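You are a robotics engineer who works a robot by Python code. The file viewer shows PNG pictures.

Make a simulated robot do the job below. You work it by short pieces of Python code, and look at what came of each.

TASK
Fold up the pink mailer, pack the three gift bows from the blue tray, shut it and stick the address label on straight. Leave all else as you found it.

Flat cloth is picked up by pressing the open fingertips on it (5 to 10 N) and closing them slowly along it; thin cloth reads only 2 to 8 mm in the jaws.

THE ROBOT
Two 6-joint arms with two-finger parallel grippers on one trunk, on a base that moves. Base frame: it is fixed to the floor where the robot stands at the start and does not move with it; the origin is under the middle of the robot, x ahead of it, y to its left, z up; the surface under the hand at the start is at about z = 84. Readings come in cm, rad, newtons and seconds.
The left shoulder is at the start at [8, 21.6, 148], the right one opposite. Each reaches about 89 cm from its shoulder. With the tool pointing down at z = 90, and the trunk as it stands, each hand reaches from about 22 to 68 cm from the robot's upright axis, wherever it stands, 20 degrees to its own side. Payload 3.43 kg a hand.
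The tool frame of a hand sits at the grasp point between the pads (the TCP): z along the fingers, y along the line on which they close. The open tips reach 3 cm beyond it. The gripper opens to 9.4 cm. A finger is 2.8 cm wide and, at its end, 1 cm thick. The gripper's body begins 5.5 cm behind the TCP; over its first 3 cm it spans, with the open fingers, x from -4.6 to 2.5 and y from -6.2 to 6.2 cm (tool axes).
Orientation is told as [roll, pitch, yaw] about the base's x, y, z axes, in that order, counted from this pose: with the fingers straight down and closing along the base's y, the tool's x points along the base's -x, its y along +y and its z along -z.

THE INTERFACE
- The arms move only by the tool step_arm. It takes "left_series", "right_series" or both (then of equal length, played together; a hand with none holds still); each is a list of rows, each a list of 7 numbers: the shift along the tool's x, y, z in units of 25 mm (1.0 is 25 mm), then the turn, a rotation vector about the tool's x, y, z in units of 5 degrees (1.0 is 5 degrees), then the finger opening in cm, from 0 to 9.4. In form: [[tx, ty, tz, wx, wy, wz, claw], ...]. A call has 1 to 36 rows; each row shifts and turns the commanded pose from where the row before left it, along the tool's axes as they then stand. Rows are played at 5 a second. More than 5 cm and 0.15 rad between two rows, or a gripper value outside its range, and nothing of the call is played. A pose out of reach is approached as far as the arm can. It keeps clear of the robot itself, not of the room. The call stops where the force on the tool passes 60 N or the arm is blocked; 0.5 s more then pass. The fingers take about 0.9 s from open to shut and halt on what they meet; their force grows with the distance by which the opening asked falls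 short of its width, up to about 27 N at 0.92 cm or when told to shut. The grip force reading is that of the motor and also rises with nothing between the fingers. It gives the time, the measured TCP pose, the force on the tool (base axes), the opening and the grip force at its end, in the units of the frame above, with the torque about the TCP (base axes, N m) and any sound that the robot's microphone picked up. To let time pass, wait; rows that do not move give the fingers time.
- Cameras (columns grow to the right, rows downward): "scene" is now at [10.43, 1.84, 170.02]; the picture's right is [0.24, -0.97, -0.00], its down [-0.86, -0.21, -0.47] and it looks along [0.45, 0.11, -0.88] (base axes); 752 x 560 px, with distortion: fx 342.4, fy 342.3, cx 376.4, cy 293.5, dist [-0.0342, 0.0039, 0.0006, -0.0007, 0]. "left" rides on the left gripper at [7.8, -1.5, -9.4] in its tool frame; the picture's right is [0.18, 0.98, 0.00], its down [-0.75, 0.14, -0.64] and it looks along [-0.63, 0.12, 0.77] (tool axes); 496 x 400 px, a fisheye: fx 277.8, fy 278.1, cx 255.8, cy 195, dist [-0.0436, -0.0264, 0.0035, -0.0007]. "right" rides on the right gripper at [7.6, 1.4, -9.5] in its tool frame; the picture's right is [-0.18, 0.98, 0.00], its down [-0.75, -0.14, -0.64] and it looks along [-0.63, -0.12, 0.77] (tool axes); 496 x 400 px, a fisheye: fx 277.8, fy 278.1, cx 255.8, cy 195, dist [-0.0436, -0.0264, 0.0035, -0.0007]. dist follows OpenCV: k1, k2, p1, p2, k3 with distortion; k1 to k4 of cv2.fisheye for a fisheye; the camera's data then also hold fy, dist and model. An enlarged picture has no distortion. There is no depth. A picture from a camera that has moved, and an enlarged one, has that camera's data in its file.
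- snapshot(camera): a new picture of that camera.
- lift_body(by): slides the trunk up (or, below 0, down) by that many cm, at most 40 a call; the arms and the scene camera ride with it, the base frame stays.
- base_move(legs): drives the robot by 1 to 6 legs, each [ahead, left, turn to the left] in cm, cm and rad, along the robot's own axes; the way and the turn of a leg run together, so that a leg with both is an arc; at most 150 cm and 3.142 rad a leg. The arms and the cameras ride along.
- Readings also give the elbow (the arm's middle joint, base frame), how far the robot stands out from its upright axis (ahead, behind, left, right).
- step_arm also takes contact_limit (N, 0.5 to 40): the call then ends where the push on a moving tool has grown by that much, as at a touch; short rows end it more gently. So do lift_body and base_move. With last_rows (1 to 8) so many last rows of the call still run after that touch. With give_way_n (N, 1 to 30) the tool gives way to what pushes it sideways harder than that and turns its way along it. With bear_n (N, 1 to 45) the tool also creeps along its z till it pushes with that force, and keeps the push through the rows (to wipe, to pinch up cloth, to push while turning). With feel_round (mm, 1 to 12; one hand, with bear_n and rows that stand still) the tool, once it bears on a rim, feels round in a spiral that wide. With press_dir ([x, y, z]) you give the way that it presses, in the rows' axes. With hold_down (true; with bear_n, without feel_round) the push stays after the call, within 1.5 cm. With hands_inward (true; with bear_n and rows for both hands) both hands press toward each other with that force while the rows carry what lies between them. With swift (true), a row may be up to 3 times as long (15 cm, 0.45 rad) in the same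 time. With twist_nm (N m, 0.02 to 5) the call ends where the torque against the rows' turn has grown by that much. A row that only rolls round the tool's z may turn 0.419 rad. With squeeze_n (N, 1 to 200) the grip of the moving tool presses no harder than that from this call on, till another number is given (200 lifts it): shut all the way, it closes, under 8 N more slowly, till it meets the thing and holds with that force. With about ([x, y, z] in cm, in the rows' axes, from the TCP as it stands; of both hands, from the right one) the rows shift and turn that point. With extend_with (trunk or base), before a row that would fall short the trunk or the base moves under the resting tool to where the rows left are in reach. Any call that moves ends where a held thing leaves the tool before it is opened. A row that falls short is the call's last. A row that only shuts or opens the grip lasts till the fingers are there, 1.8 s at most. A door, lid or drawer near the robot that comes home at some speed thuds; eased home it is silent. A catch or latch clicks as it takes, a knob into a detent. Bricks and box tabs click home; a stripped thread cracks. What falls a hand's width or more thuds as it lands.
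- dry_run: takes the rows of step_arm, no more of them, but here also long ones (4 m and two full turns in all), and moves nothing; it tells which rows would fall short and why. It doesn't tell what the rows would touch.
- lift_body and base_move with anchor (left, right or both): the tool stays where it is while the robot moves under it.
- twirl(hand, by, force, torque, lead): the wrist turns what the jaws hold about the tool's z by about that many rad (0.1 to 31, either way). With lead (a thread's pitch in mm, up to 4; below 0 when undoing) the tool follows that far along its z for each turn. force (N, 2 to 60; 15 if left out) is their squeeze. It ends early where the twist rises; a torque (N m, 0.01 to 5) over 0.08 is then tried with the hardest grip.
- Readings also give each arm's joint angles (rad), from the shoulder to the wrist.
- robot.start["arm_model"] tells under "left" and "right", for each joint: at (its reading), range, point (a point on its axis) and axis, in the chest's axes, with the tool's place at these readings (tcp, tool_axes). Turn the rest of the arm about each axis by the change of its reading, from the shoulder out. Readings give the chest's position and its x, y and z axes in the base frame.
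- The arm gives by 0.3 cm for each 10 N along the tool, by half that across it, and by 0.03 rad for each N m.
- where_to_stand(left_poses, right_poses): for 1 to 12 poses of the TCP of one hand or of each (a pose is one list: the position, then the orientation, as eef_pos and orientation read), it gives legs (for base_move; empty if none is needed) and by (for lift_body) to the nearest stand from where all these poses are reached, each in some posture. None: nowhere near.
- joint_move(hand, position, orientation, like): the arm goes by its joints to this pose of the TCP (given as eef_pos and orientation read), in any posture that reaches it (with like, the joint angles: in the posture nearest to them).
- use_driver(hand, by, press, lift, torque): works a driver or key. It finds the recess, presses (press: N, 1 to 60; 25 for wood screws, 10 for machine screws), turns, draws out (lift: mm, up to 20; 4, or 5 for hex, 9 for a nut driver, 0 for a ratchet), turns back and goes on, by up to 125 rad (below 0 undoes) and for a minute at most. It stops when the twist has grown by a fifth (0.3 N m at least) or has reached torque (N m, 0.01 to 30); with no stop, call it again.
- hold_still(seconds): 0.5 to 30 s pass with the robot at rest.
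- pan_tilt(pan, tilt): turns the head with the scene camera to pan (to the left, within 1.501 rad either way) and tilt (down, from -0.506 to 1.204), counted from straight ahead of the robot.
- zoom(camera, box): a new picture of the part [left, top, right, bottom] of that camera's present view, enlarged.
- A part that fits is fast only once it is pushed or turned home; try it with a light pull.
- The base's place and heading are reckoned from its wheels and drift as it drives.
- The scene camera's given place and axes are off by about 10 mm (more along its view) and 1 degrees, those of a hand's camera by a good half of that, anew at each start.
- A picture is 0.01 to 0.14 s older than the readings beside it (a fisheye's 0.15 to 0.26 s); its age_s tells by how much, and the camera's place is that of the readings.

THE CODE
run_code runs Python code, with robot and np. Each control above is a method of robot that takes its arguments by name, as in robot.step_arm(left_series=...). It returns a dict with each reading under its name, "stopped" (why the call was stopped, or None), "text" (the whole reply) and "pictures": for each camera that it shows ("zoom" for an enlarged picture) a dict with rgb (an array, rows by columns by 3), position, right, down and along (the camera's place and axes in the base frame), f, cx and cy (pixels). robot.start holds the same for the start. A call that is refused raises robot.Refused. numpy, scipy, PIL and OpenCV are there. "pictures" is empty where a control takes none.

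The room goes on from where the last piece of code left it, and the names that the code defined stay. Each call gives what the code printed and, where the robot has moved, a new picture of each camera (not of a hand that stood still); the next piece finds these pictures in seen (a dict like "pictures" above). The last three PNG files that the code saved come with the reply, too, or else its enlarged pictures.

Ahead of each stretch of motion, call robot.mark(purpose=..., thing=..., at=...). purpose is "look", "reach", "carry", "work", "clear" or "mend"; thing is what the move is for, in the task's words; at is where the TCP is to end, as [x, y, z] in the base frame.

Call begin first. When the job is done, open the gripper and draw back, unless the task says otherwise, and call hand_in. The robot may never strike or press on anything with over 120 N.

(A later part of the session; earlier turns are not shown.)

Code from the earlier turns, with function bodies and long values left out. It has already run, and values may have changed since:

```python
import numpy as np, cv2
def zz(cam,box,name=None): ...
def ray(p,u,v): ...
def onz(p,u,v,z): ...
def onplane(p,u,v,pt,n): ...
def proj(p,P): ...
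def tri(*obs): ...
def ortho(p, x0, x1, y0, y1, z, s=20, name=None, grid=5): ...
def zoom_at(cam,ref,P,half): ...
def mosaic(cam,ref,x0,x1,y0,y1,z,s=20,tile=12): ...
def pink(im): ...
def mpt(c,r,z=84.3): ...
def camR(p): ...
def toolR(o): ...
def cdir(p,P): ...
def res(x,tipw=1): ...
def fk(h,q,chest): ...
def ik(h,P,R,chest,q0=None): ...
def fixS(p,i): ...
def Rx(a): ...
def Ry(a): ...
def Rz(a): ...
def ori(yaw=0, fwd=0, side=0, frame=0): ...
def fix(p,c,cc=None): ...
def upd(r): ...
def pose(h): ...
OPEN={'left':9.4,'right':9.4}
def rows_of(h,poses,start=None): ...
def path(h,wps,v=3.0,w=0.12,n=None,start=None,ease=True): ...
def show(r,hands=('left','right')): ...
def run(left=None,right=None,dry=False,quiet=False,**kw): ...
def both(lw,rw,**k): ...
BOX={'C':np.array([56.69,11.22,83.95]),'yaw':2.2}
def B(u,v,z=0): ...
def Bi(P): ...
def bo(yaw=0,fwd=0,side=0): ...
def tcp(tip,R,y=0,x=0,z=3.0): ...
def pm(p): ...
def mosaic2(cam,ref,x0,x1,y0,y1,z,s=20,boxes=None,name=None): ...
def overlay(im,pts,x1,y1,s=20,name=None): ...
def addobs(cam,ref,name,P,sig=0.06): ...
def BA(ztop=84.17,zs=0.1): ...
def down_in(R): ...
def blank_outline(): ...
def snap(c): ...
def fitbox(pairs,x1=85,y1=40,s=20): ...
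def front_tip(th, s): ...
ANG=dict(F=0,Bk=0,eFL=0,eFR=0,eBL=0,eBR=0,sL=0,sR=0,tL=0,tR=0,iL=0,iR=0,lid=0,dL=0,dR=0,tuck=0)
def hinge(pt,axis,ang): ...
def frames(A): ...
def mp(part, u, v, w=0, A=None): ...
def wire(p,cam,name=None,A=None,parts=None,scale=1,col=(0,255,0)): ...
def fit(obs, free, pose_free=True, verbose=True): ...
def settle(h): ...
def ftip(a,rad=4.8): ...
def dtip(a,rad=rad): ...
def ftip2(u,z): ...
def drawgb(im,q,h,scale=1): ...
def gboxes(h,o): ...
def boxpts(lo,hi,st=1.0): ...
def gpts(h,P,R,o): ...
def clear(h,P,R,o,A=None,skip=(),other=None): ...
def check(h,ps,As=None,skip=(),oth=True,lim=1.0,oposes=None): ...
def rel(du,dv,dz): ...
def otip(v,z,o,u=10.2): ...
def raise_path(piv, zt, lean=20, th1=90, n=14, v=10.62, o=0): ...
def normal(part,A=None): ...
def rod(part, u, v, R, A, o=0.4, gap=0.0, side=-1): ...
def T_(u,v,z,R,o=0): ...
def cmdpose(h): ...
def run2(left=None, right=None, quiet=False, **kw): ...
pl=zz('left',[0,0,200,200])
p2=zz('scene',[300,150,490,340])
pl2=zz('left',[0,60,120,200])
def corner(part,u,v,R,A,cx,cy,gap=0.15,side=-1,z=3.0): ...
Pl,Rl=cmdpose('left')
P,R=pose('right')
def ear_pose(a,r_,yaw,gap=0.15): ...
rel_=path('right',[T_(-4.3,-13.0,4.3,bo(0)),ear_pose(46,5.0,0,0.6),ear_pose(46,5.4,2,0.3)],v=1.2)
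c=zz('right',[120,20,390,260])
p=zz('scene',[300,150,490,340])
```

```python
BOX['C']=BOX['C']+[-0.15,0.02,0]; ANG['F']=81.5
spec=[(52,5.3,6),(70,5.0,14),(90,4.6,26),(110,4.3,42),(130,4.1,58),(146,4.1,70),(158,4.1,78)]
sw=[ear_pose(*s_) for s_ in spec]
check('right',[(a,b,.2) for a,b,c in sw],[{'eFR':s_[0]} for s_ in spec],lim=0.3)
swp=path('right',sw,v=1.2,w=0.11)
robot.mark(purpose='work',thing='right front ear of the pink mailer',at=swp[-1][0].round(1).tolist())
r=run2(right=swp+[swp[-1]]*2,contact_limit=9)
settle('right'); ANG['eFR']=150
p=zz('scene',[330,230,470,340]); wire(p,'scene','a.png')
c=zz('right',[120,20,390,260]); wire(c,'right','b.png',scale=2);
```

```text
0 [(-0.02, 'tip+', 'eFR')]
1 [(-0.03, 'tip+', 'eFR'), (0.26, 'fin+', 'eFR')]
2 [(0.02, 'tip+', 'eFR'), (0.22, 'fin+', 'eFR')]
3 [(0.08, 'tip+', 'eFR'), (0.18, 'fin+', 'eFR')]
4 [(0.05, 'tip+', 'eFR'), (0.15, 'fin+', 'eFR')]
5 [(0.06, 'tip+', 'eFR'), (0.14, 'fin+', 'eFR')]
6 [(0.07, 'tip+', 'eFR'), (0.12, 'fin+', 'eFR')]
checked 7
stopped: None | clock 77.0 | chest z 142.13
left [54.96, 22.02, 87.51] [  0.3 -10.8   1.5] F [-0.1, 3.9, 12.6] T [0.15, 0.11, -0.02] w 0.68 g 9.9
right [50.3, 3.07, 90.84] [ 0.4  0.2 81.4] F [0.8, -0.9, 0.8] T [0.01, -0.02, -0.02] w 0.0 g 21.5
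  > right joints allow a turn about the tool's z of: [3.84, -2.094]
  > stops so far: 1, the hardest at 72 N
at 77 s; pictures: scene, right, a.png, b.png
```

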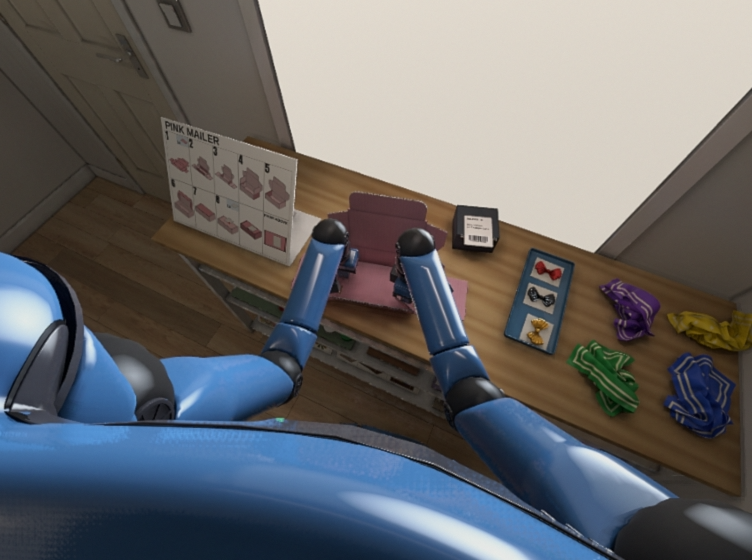

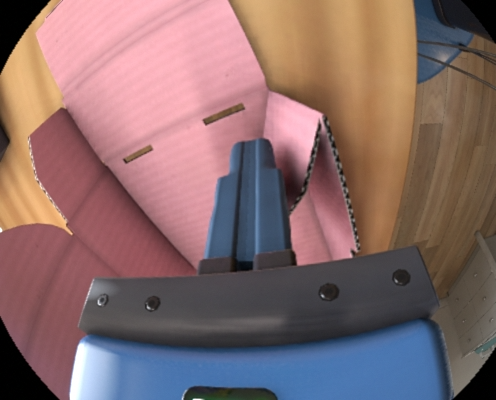

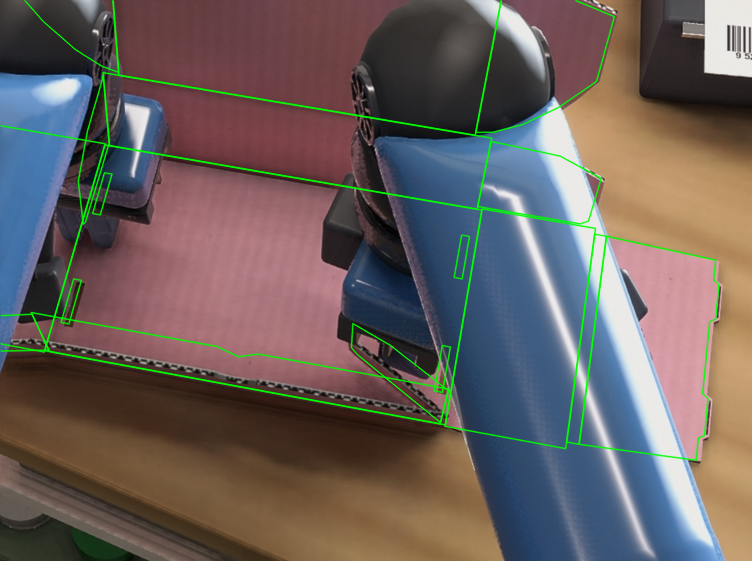

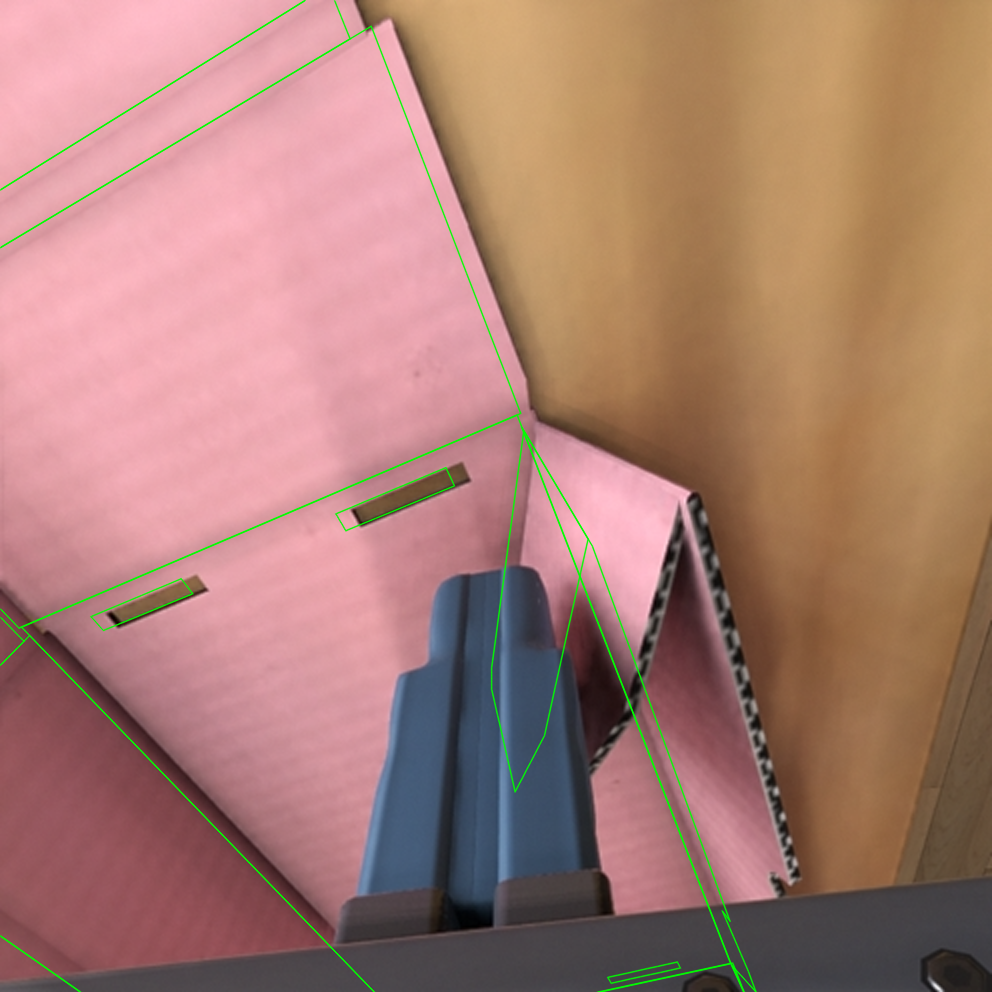

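```python
ANG.update(F=70,eFR=145)
fit([(c,'right','sR',-6.78,-17.2,389/2,20/2),(c,'right','base',-3.5-1.37,-10.2,466/2,471/2),(c,'right','base',3.5-1.37,-10.2,202/2,583/2),(c,'right','F',-12.98,-10.58,693/2,496/2),(c,'right','F',-12.98,-1.05,795/2,880/2),(c,'right','eFR',-12.48,-14.3,633/2,706/2),
(p,'scene','iR',6.0,-23.94,718,261),(p,'scene','iR',-6.16,-23.87,701,461),(p,'scene','base',-3.5+1.37,10.2,77,281)],['F','eFR'])
```

```text
C [54.57 11.73 84.16] yaw 3.62 {'F': 68.8, 'eFR': 151.2} res [0.17 0.2  0.21 0.08 0.16 0.02 0.17 0.29 0.16]
at 77 s; pictures: none, as the robot has not moved
```

```python
ANG.update(F=80,eFR=80,eBR=0)
def bear_pose(a,r_,yaw,f,s,gap=0.15,h=3.45):
    Rk=bo(yaw,f,s); return (corner('eBR',6.7+h,-10.58-r_,Rk,{'eBR':a},-1.35,0.85,gap),Rk,0)
specB=[(0,4.9,80,0,36),(20,4.9,74,4,34),(45,4.8,62,12,28),(70,4.7,48,18,19),(95,4.6,34,22,10),(120,4.5,20,23,3),(140,4.4,10,23,0),(157,4.4,3,23,0)]
swB=[bear_pose(*s_) for s_ in specB]
for s_,q in zip(specB,swB): print(s_[0],[x for x in clear('right',q[0],q[1],.2,{**ANG,'eBR':s_[0]},other=gpts('left',*pose('left'),.7)) if x[0]<1.3])
ret=[ear_pose(125,4.3,78),ear_pose(95,4.6,78,0.5),T_(-1.5,-14.2,4.0,bo(78,0,8)),T_(3.5,-18.6,3.9,bo(80,0,24)),T_(8.2,-19.2,3.4,bo(80,0,34)),bear_pose(0,6.2,80,0,36,1.0),bear_pose(0,4.9,80,0,36,0.6)]
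rp=path('right',ret,v=2.2)
check('right',[(a,b,.2) for a,b,c in rp][4:],lim=0.7)
swp=path('right',swB,v=1.3,w=0.11,start=rp[-1][:2]); print(len(rp),len(swp))
run(right=rp+swB,dry=True);
```

```text
0 [(-0.18, 'tip+', 'eBR'), (0.71, 'fin+', 'eBR'), (0.92, 'tip-', 'eBR'), (1.17, 'fin-', 'eBR')]
20 [(0.02, 'tip+', 'eBR'), (0.73, 'fin+', 'eBR'), (1.12, 'tip-', 'eBR')]
45 [(0.07, 'tip+', 'eBR'), (0.72, 'fin+', 'eBR'), (1.09, 'tip-', 'eBR')]
70 [(0.14, 'tip+', 'eBR'), (0.72, 'fin+', 'eBR'), (1.05, 'tip-', 'eBR')]
95 [(0.2, 'tip+', 'eBR'), (0.32, 'fin+', 'eFR'), (0.71, 'fin+', 'eBR'), (0.91, 'tip+', 'eFR'), (0.94, 'tip-', 'eBR')]
120 [(0.18, 'tip+', 'eBR'), (0.74, 'fin+', 'eBR'), (0.83, 'tip-', 'eBR')]
140 [(0.19, 'tip+', 'eBR'), (0.68, 'tip-', 'eBR'), (0.83, 'fin+', 'eBR')]
157 [(0.23, 'tip+', 'eBR'), (0.54, 'tip-', 'eBR'), (1.02, 'fin+', 'eBR')]
8 [(0.52, 'tip+', 'eBR')]
9 [(0.27, 'tip+', 'eBR'), (0.68, 'fin+', 'eBR')]
checked 10
14 18
every row is in reach
at 77 s; pictures: scene
```

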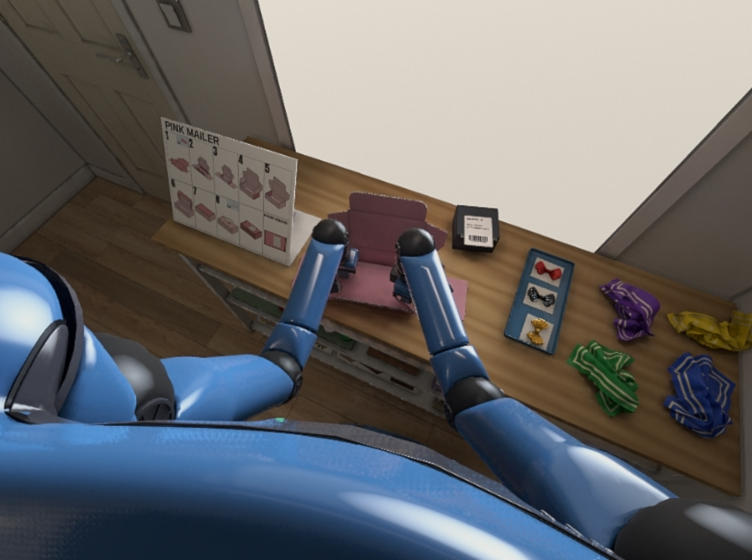

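```python
ret=[ear_pose(125,4.3,78),ear_pose(95,4.6,78,0.5),T_(-1.8,-14.4,4.0,bo(78,0,8)),T_(3.5,-18.8,3.9,bo(80,0,24)),T_(8.6,-19.4,3.4,bo(80,0,34)),bear_pose(0,6.2,80,0,36,1.2),bear_pose(0,4.9,80,0,36,0.8)]
rp=path('right',ret,v=1.8)
robot.mark(purpose='reach',thing='right back ear of the pink mailer',at=rp[-1][0].round(1).tolist())
r=run2(right=rp)
settle('right'); print(pose('right')[0]-rp[-1][0])
p=zz('scene',[330,200,490,340]); wire(p,'scene','a.png')
c=zz('right',[150,20,450,260]); wire(c,'right','b.png',scale=2);
```

```text
stopped: None | clock 80.7 | chest z 142.13
left [54.96, 22.01, 87.51] [  0.3 -10.8   1.7] F [-1.0, 3.8, 12.5] T [0.14, 0.07, 0.02] w 0.68 g 9.7
right [64.26, -6.34, 89.0] [  6.9 -35.4  81.8] F [0.8, 0.4, 0.1] T [-0.01, 0.03, 0.0] w 0.0 g 20.7
  > right joints allow a turn about the tool's z of: [4.538, -1.396]
  > stops so far: 1, the hardest at 72 N
[ 0.01473962 -0.4173403   0.18346471]
at 81 s; pictures: scene, right, a.png, b.png
```

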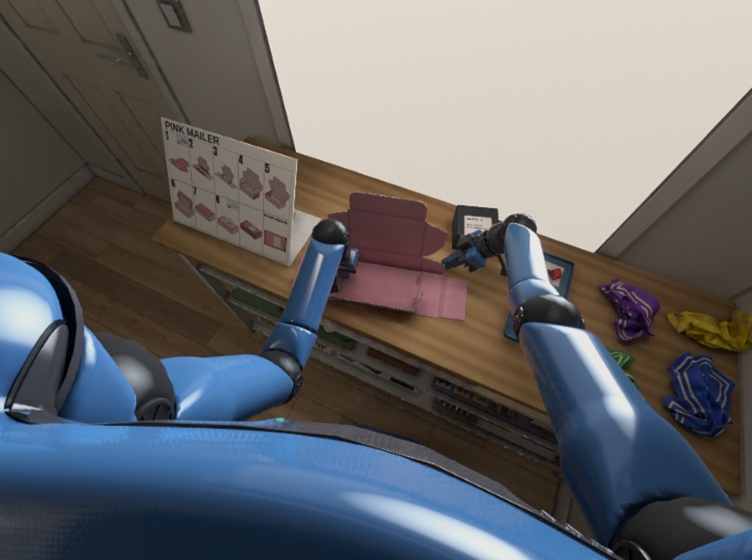

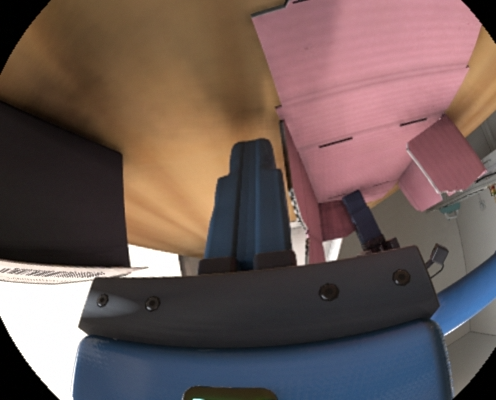

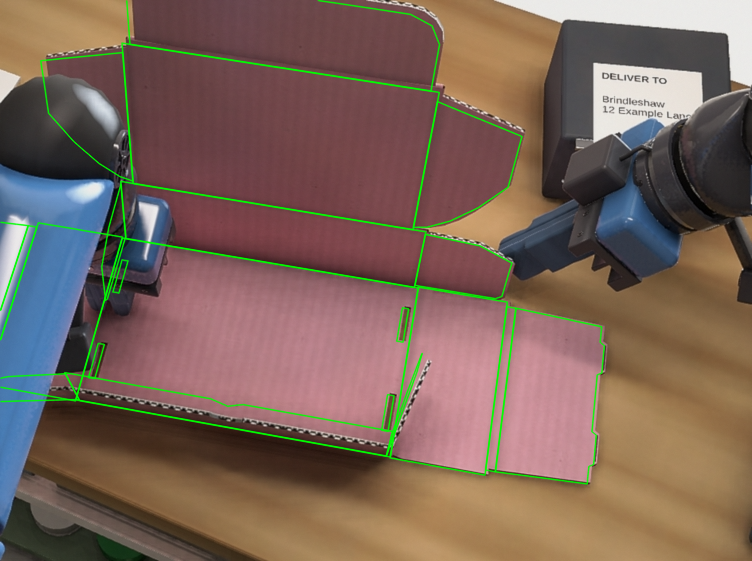

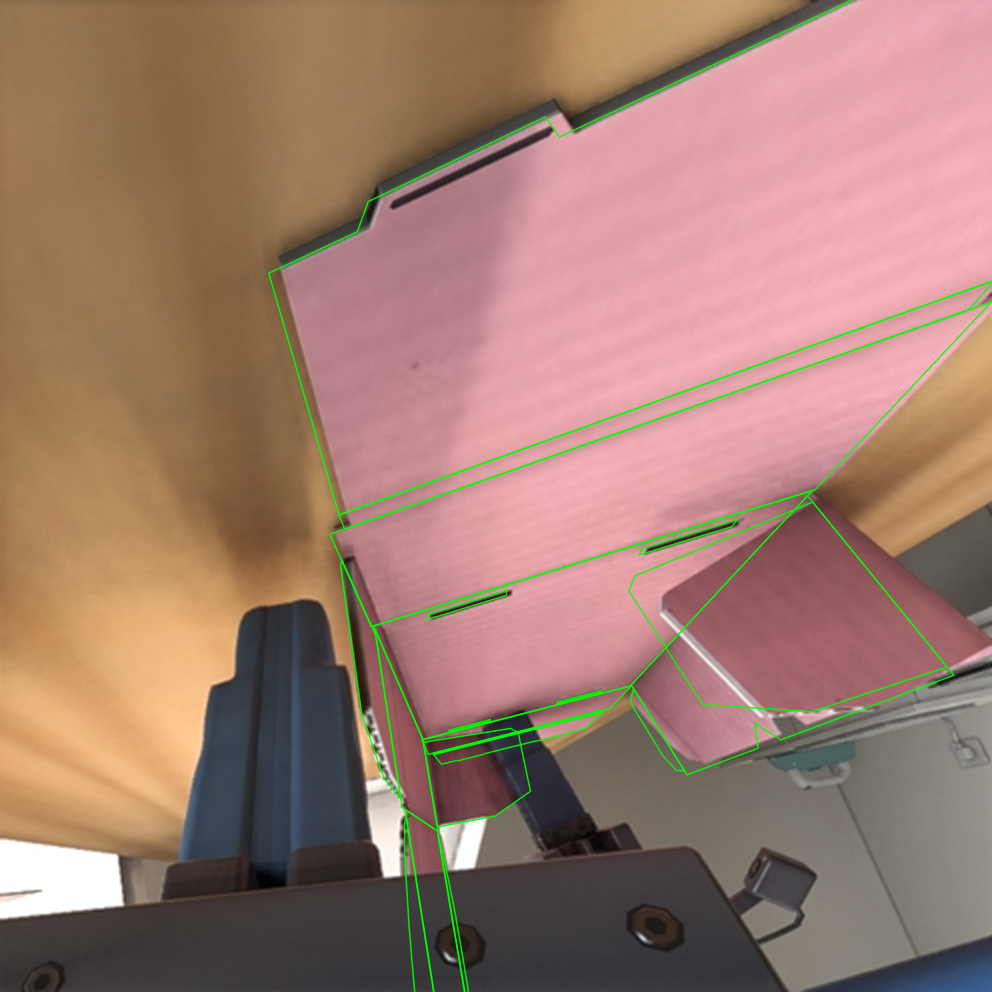

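```python
fit([(c,'right','iR',6.0,-23.94,281/2,267/2),(c,'right','base',3.5,-10.2,470/2,605/2),(c,'right','base',-3.5,-10.2,692/2,537/2),(c,'right','eFR',-7.35,-16.7,664/2,612/2),(c,'right','eFR',-11.22,-16.7,762/2,716/2),
(p,'scene','iR',6.0,-23.94,604,326),(p,'scene','iR',-6.16,-23.87,590,483),(p,'scene','F',-12.98,-10.58,391,447),(p,'scene','eFR',-11.22,-16.7,430,361),(p,'scene','dR',23.4,-15.1,524,131),(p,'scene','lid',25.98,9.7,126,39)],['F','eFR','Bk'])
specB=[(0,4.9,80,0,36),(20,4.8,74,4,34),(45,4.6,62,12,28),(70,4.3,48,18,19),(95,4.1,34,22,10),(120,4.1,20,23,3),(140,4.2,8,23,0),(156,4.3,-2,23,0),(167,4.3,-8,23,0)]
swB=[bear_pose(*s_) for s_ in specB]
for s_,q in zip(specB,swB): print(s_[0],[x for x in clear('right',q[0],q[1],.2,{**ANG,'eBR':s_[0]},other=gpts('left',*pose('left'),.7)) if x[0]<1.0 and x[2]!='eBR'])
swp=path('right',swB,v=1.25,w=0.11)
robot.mark(purpose='work',thing='right back ear of the pink mailer',at=swp[-1][0].round(1).tolist())
r=run2(right=swp+[swp[-1]]*2,contact_limit=9)
settle('right'); ANG['eBR']=163
p=zz('scene',[330,200,490,340]); wire(p,'scene','a.png')
c=zz('right',[150,20,450,260]); wire(c,'right','b.png',scale=2);
```

```text
C [54.51 11.59 84.16] yaw 3.87 {'F': 70.5, 'eFR': 76.8, 'Bk': 83.0} res [0.2  0.16 0.14 0.18 0.04 0.1  0.13 0.1  0.17 0.02 0.08]
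0 []
20 []
45 []
70 []
95 []
120 []
140 []
156 []
167 []
stopped: None | clock 88.2 | chest z 142.13
left [55.07, 22.07, 87.53] [  0.2 -10.8   1.7] F [0.7, 2.1, 12.1] T [0.15, 0.13, 0.04] w 0.68 g 10.0
right [58.65, 5.12, 89.72] [  3.3 -22.4  -4.9] F [-0.3, 0.4, 0.3] T [0.06, 0.02, 0.01] w 0.0 g 21.7
  > right joints allow a turn about the tool's z of: [2.269, -3.665]
  > stops so far: 1, the hardest at 72 N
at 88 s; pictures: scene, right, a.png, b.png
```

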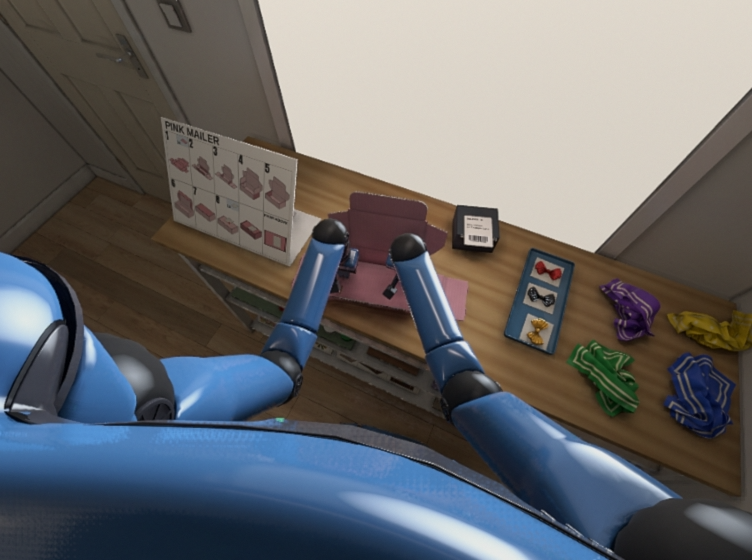

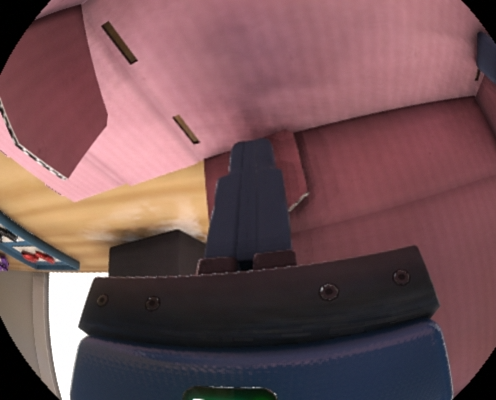

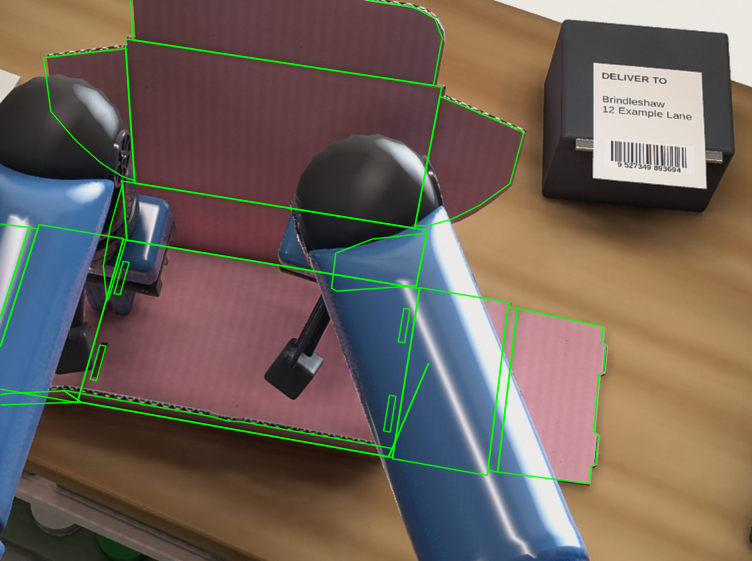

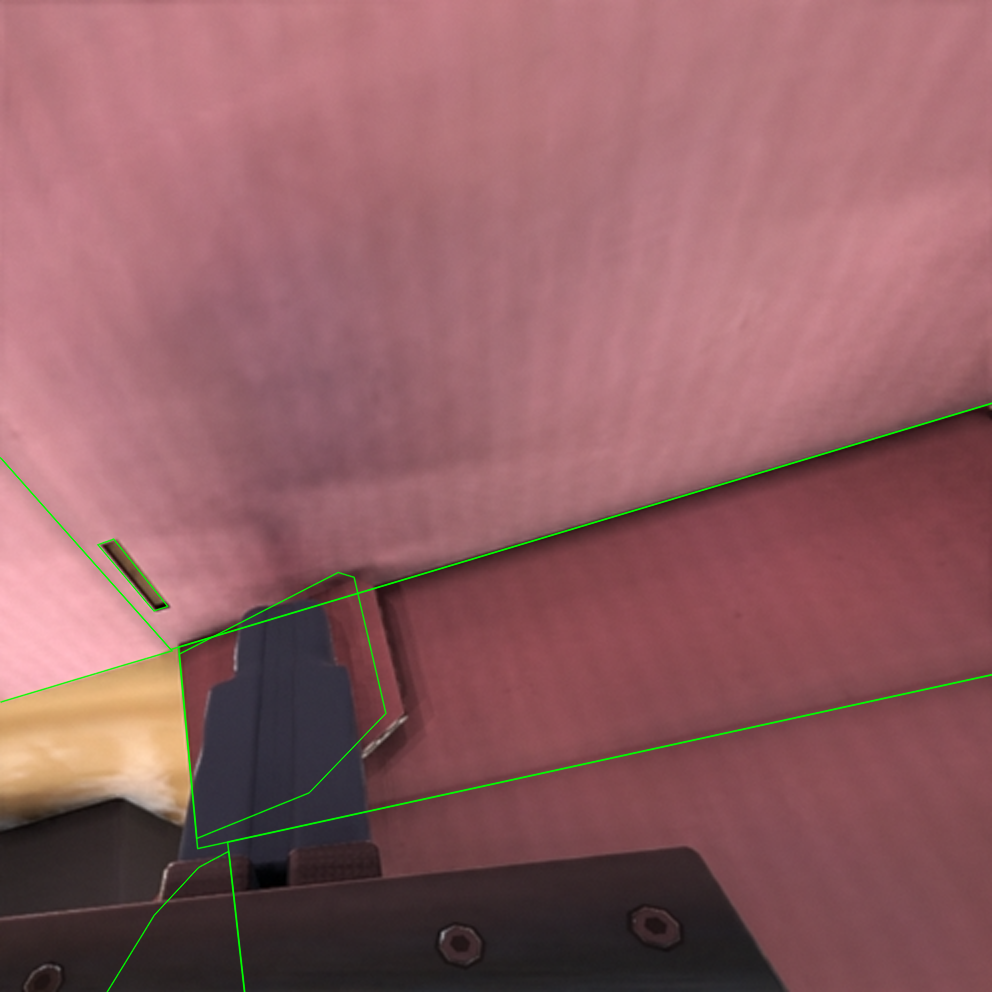

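```python
ANG['eBR']=90
R90=bo(90,0,0)
def strad(v,un,uf,z,R=None):
    R=R90 if R is None else R
    return (tcp(B((un+uf)/2,v,z),R),R,uf-un)
ret=[bear_pose(145,4.2,4,23,0),bear_pose(115,4.1,18,22,3),bear_pose(85,4.0,34,18,8,0.5),T_(0.3,-15.2,4.3,bo(58,9,6),1.0),strad(-15.2,-8.2,-3.9,4.5,bo(82,2,2)),strad(-14.2,-9.8,-4.1,4.5)]
rp=path('right',ret,v=1.6,w=0.12)
check('right',[(a,b,max(c,.2)) for a,b,c in rp][5:],lim=0.5); print(len(rp))
robot.mark(purpose='reach',thing='right front corner of the pink mailer',at=rp[-1][0].round(1).tolist())
r=run2(right=rp)
settle('right'); print(pose('right')[0]-rp[-1][0])
p=zz('scene',[330,200,490,340]); wire(p,'scene','a.png')
c=zz('right',[100,20,400,260]); wire(c,'right','b.png',scale=2);
```

```text
0 [(-0.44, 'tip+', 'eBR'), (-0.01, 'tip-', 'eBR'), (0.22, 'fin+', 'eBR'), (0.24, 'fin-', 'eBR')]
1 [(0.01, 'tip+', 'eBR'), (0.31, 'fin+', 'eBR')]
checked 14
19
stopped: None | clock 93.1 | chest z 142.13
left [55.07, 22.06, 87.53] [  0.2 -10.8   1.7] F [-0.7, 1.6, 12.9] T [0.12, 0.12, -0.01] w 0.68 g 9.8
right [48.66, -3.18, 91.51] [-0.2  0.1 93.7] F [-0.5, 0.0, 0.8] T [0.01, 0.0, 0.02] w 5.75 g 0.1
  > right joints allow a turn about the tool's z of: [4.189, -1.745]
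  > stops so far: 1, the hardest at 72 N
[ 0.03191534 -0.14070393  0.061     ]
at 93 s; pictures: scene, right, a.png, b.png
```

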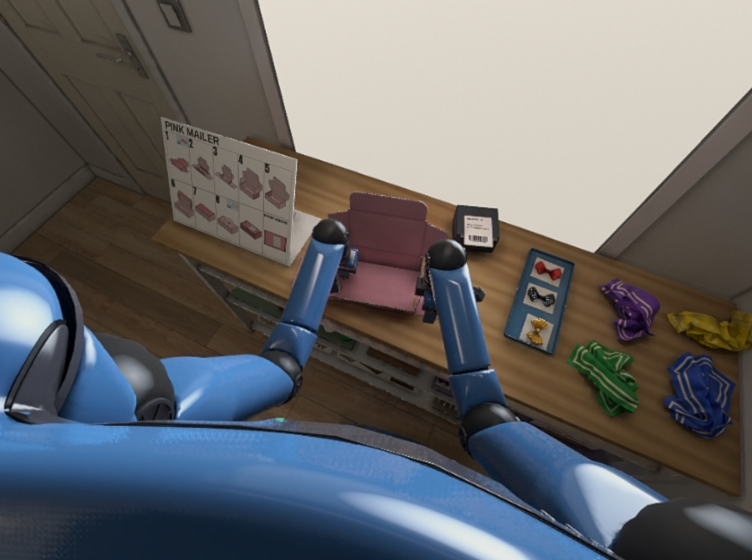

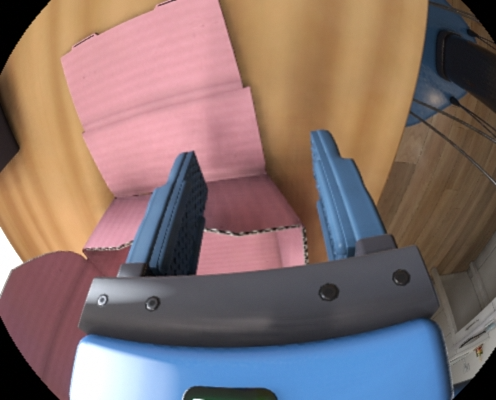

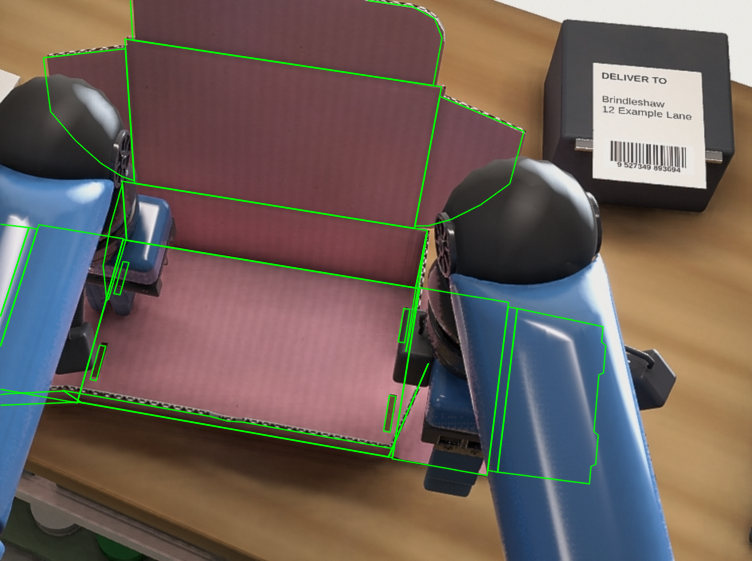

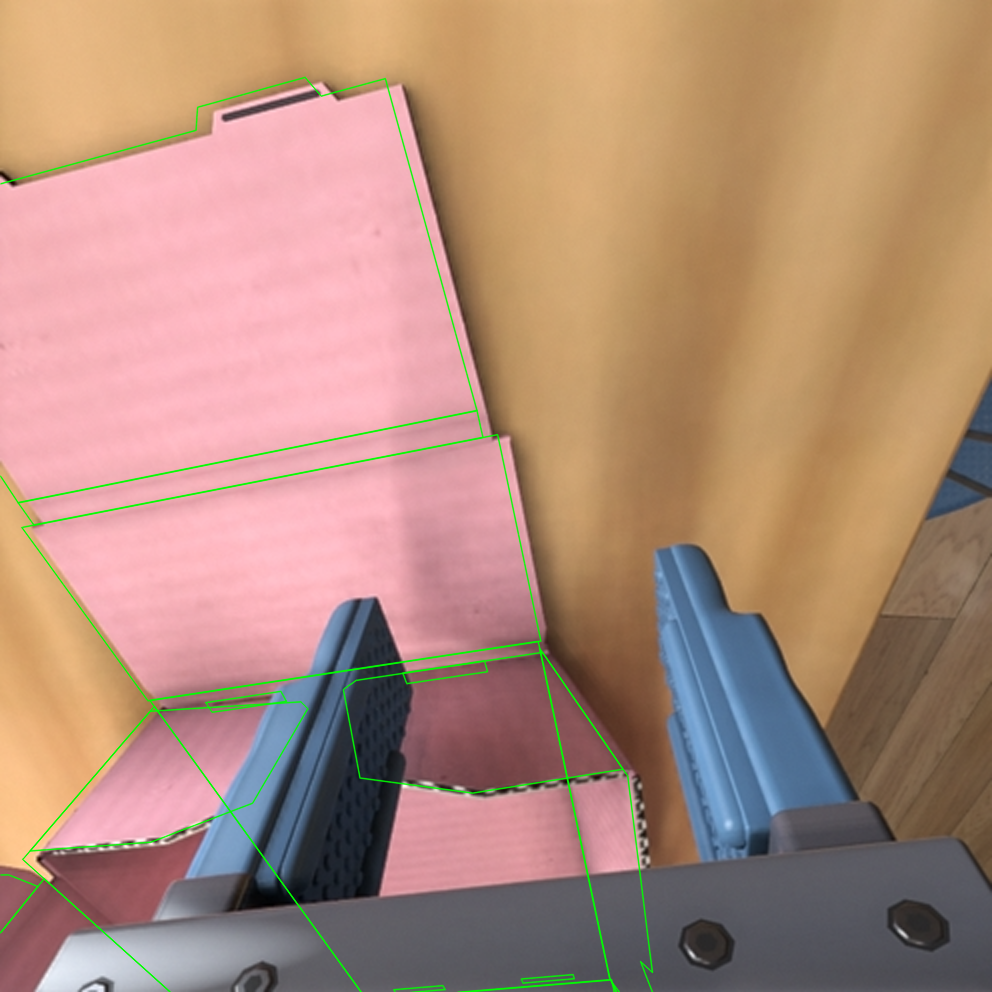

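```python
BOX['C']=BOX['C']+[-0.18,0.05,0]; R90=bo(90,0,0)
wp=[strad(-12.6,-9.8,-4.1,4.5),strad(-10.8,-9.7,-4.1,4.5),strad(-9.3,-8.8,-4.1,4.45),strad(-8.1,-7.8,-4.3,4.3),strad(-7.6,-7.25,-4.9,4.2),strad(-7.5,-6.95,-5.7,4.15)]
ps=path('right',wp,n=16)
robot.mark(purpose='work',thing='right front ear of the pink mailer',at=ps[-1][0].round(1).tolist())
r=run2(right=ps+[ps[-1]]*3,contact_limit=10)
settle('right'); ANG.update(F=89,eFR=168)
p=zz('scene',[330,200,490,340]); wire(p,'scene','a.png')
c=zz('right',[130,20,390,260]); wire(c,'right','b.png',scale=2);
```

```text
stopped: None | clock 98.4 | chest z 142.13
left [55.07, 22.05, 87.53] [  0.2 -10.8   1.7] F [-0.3, 3.1, 13.1] T [0.06, 0.11, 0.0] w 0.68 g 9.7
right [48.63, 3.72, 91.13] [ 0.2 -0.1 93.8] F [-0.4, 0.1, -0.5] T [-0.01, 0.01, -0.02] w 1.25 g 0.8
  > right joints allow a turn about the tool's z of: [4.014, -1.92]
  > stops so far: 1, the hardest at 72 N
at 98 s; pictures: scene, right, a.png, b.png
```

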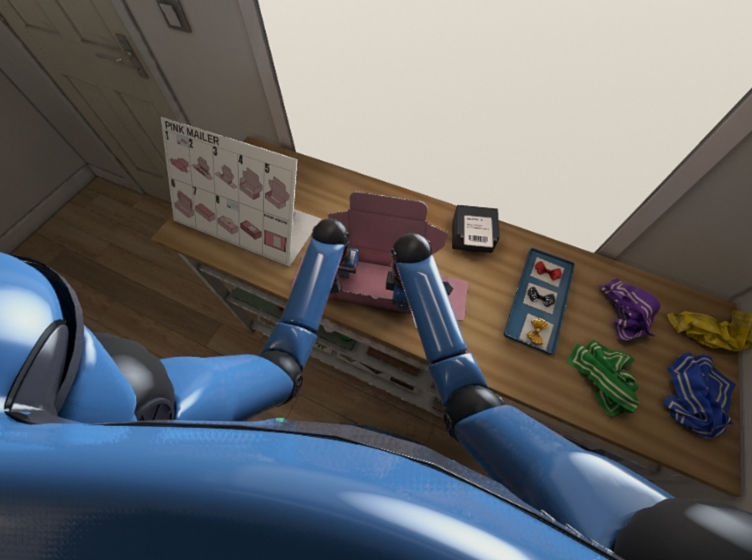

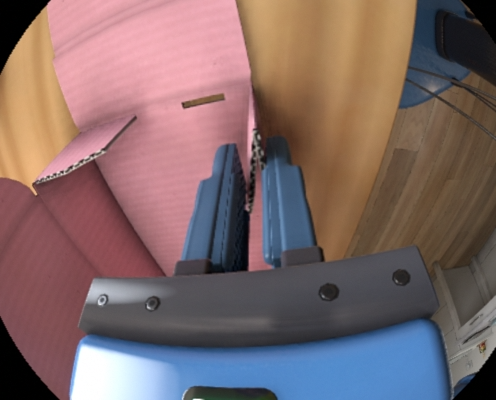

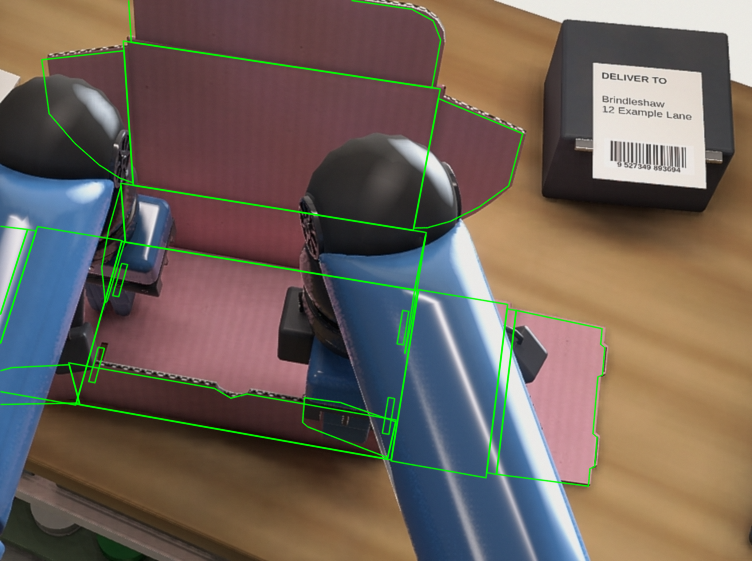

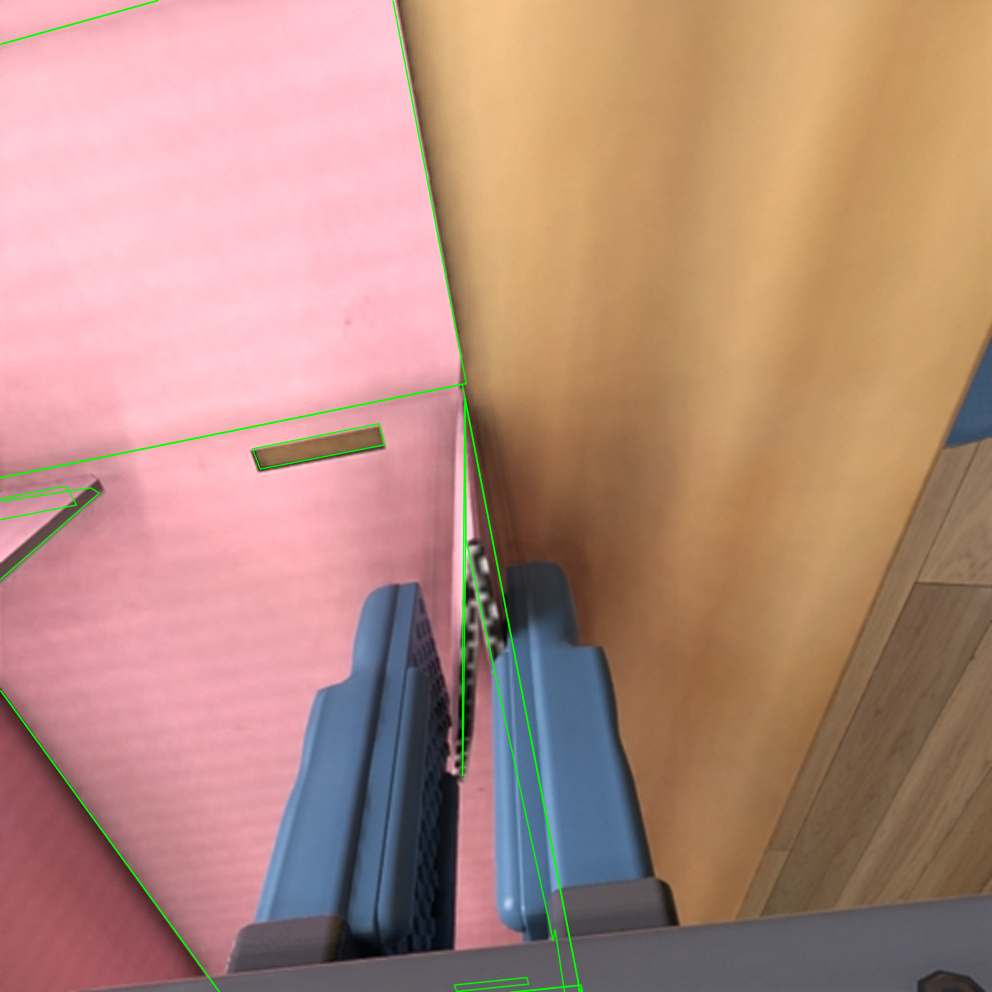

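```python
ps=path('right',[strad(-7.5,-7.0,-3.0,4.15),strad(-7.6,-7.1,0.0,4.2)],n=9)
robot.mark(purpose='clear',thing='right front ear of the pink mailer',at=ps[-1][0].round(1).tolist())
ANG.update(F=84,eFR=90)
Rs=bo(0,0,2.6)
def rtip(v,z,R,o,u=0.0): return (tcp(B(u,v,z),R,y=-o/2),R,o)   # the right hand's outer pad tip
o0=OPEN['right']; OPEN['right']=ps[-1][2]
tr=path('right',[strad(-7.7,-7.5,-0.1,5.6),strad(-8.2,-7.7,0.0,7.6,bo(86)),(tcp(B(-2.0,-15.5,7.6),bo(48)),bo(48),8.6),rtip(-24.4,3.5,bo(10,0,2),9),rtip(-24.65,0.6,Rs,9)],v=2.6,start=ps[-1][:2]); OPEN['right']=o0
check('right',tr,lim=0.5); print(len(ps)+len(tr))
r=run2(right=ps,quiet=True)
robot.mark(purpose='reach',thing='right side wall of the pink mailer',at=tr[-1][0].round(1).tolist())
settle('right'); tr=path('right',[strad(-7.7,-7.5,-0.1,5.6),strad(-8.2,-7.7,0.0,7.6,bo(86)),(tcp(B(-2.0,-15.5,7.6),bo(48)),bo(48),8.6),rtip(-24.4,3.5,bo(10,0,2),9),rtip(-24.65,0.6,Rs,9)],v=2.6)
r=run2(right=tr)
settle('right'); print(pose('right')[0]-tr[-1][0])
p=zz('scene',[330,200,490,340]); wire(p,'scene','a.png')
c=zz('right',[90,60,250,220]); wire(c,'right','b.png',scale=2)
c2=zz('right',[300,60,496,260]); wire(c2,'right','c.png',scale=2);
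```

```text
0 [(-0.1, 'tip+', 'F')]
1 [(0.17, 'tip+', 'F')]
checked 18
27
stopped: None | clock 105.2 | chest z 142.13
left [55.08, 22.04, 87.53] [  0.2 -10.8   1.7] F [-0.3, 2.1, 12.2] T [0.08, 0.15, 0.01] w 0.68 g 9.3
right [55.8, -8.62, 87.68] [2.3 0.  4.3] F [0.5, 0.6, -0.4] T [-0.03, 0.0, 0.0] w 9.02 g 0.1
  > right joints allow a turn about the tool's z of: [2.793, -3.142]
  > stops so far: 1, the hardest at 72 N
[ 0.06143197 -0.00627481  0.02095484]
at 105 s; pictures: scene, right, a.png, b.png, c.png
```

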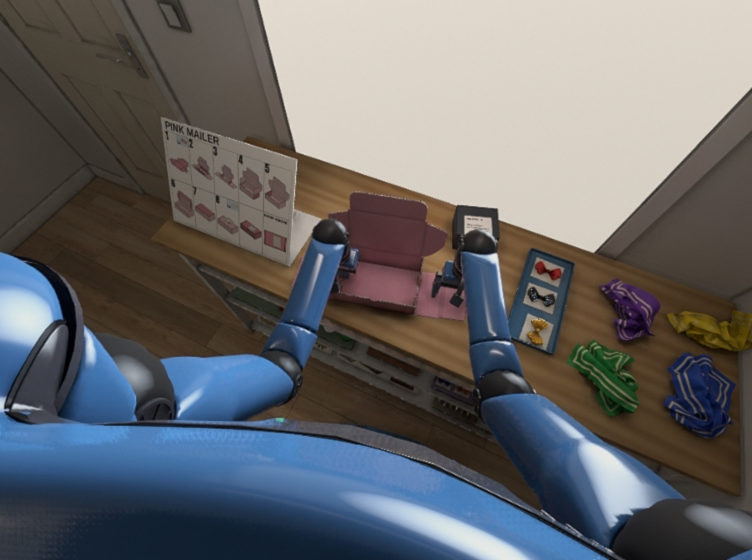

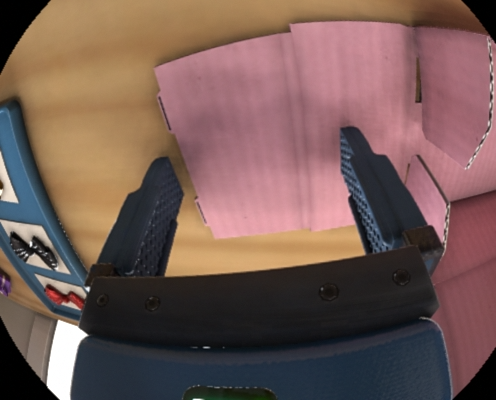

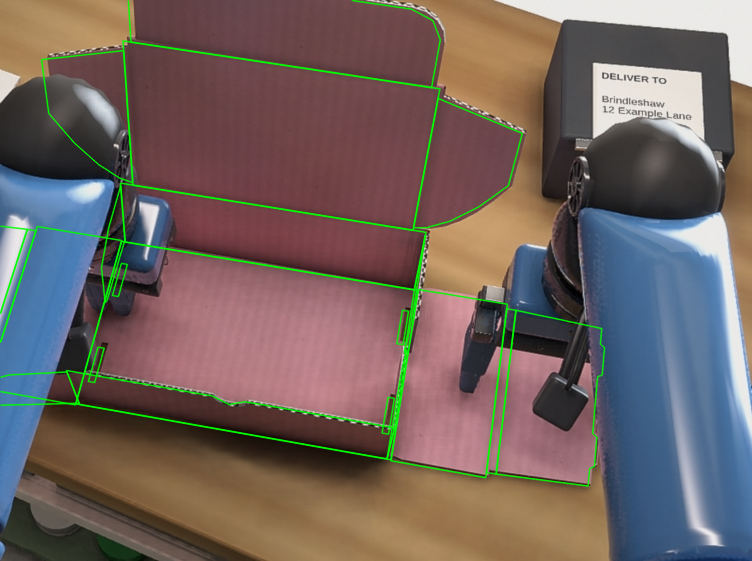

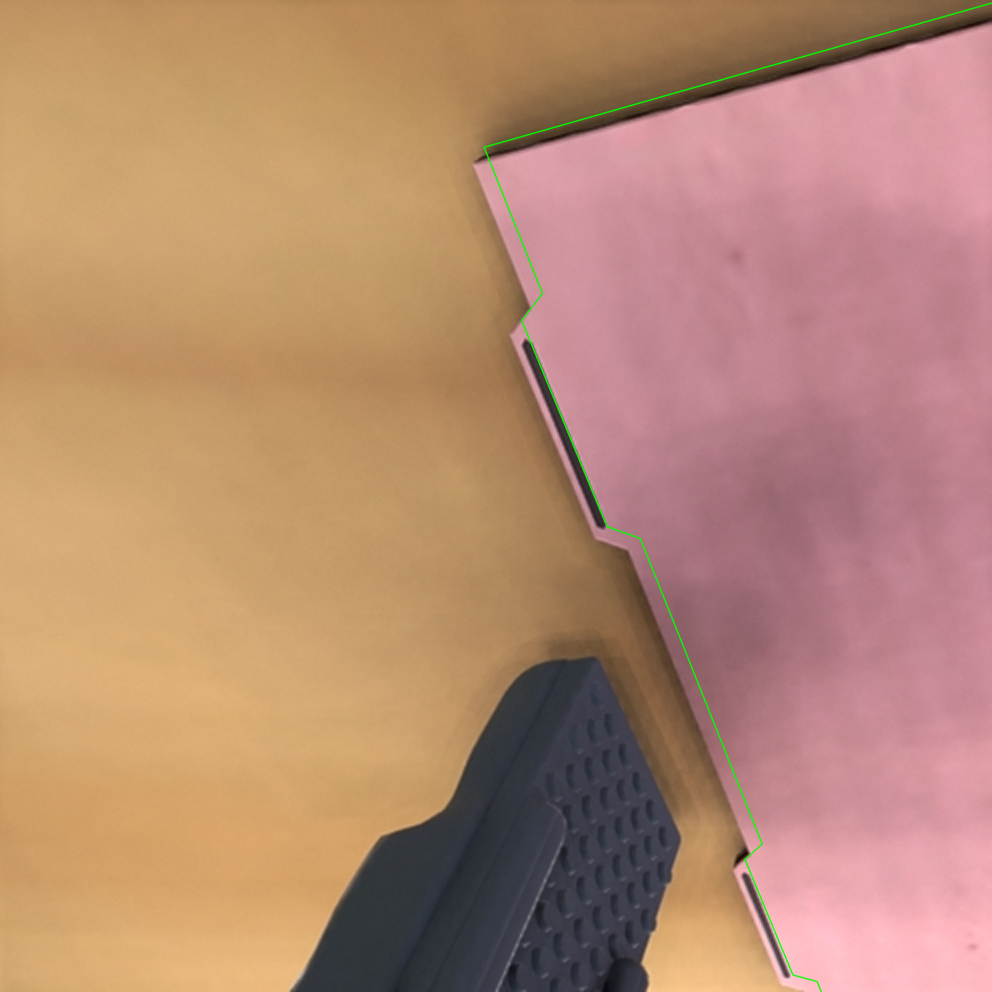

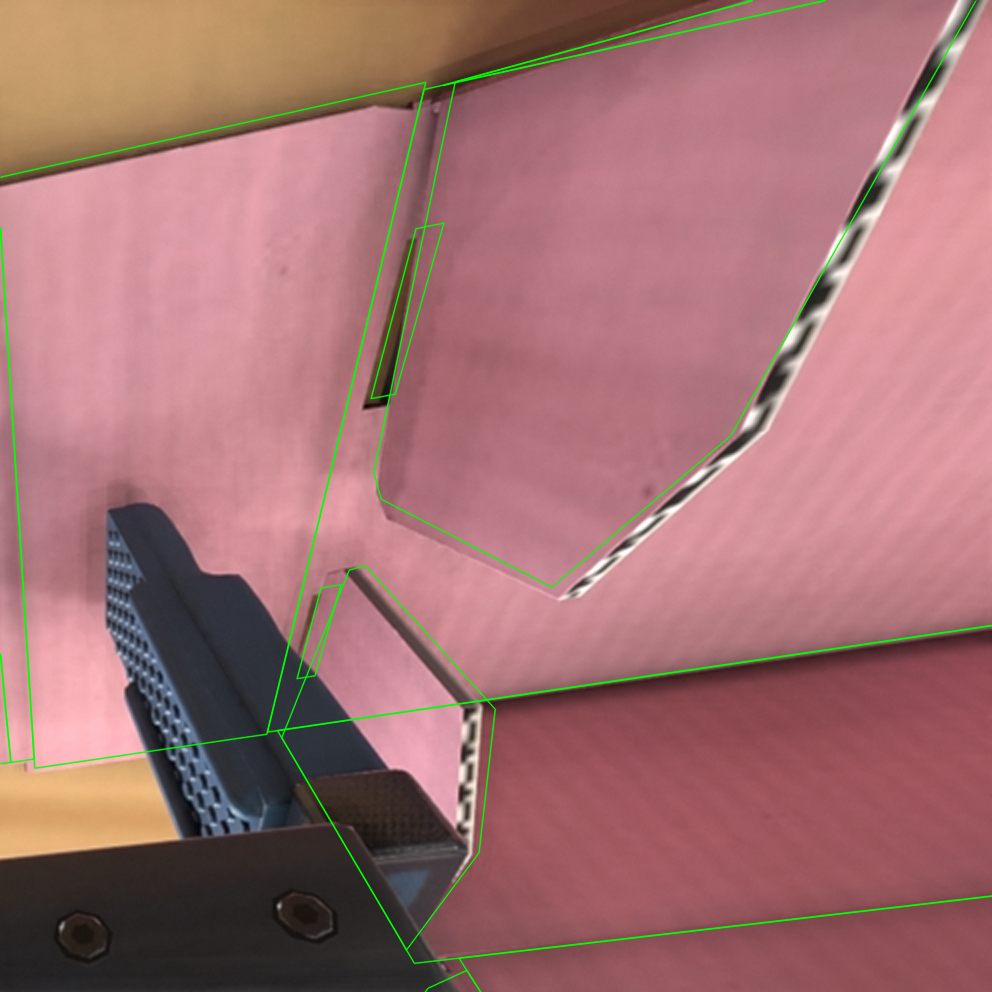

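```python
BOX['C']=BOX['C']+[0.06,-0.05,0]; Rs=bo(0,0,2.7)
P,R=pose('right'); print('tip',Bi(P+R@[0,-4.5,3]).round(2))
Pl,Rl=cmdpose('left')
ps=[rtip(-24.5,0.35,Rs,9),rtip(-24.35,0.05,Rs,9),rtip(-24.3,-0.15,Rs,9),rtip(-24.3,-0.15,Rs,9)]
robot.mark(purpose='reach',thing='right side wall of the pink mailer',at=ps[-1][0].round(1).tolist())
r=run2(right=ps+[ps[-1]],left=[(Pl+[0,0,-0.15],Rl,0)])
settle('right'); P,R=pose('right'); print('outer',Bi(P+R@[0,-4.5,3]).round(2),'inner',Bi(P+R@[0,4.5,3]).round(2))
c=zz('right',[120,110,220,210]); wire(c,'right','b.png',scale=2);
```

```text
tip [  0.05 -24.62   0.64]
stopped: None | clock 106.3 | chest z 142.03
left [55.08, 22.03, 87.52] [  0.2 -10.8   1.7] F [0.5, 2.4, 14.7] T [0.08, 0.22, 0.0] w 0.68 g 10.5
right [55.75, -8.36, 87.23] [2.3 0.  3.8] F [-0.7, -1.9, 5.5] T [-0.28, -0.01, -0.02] w 9.08 g 0.5
  > left joints allow a turn about the tool's z of: [2.967, -2.967]
  > right joints allow a turn about the tool's z of: [2.793, -3.142]
  > stops so far: 1, the hardest at 72 N
outer [ -0.06 -24.25   0.04] inner [ -0.05 -15.26   0.42]
at 106 s; pictures: scene, right, b.png
```

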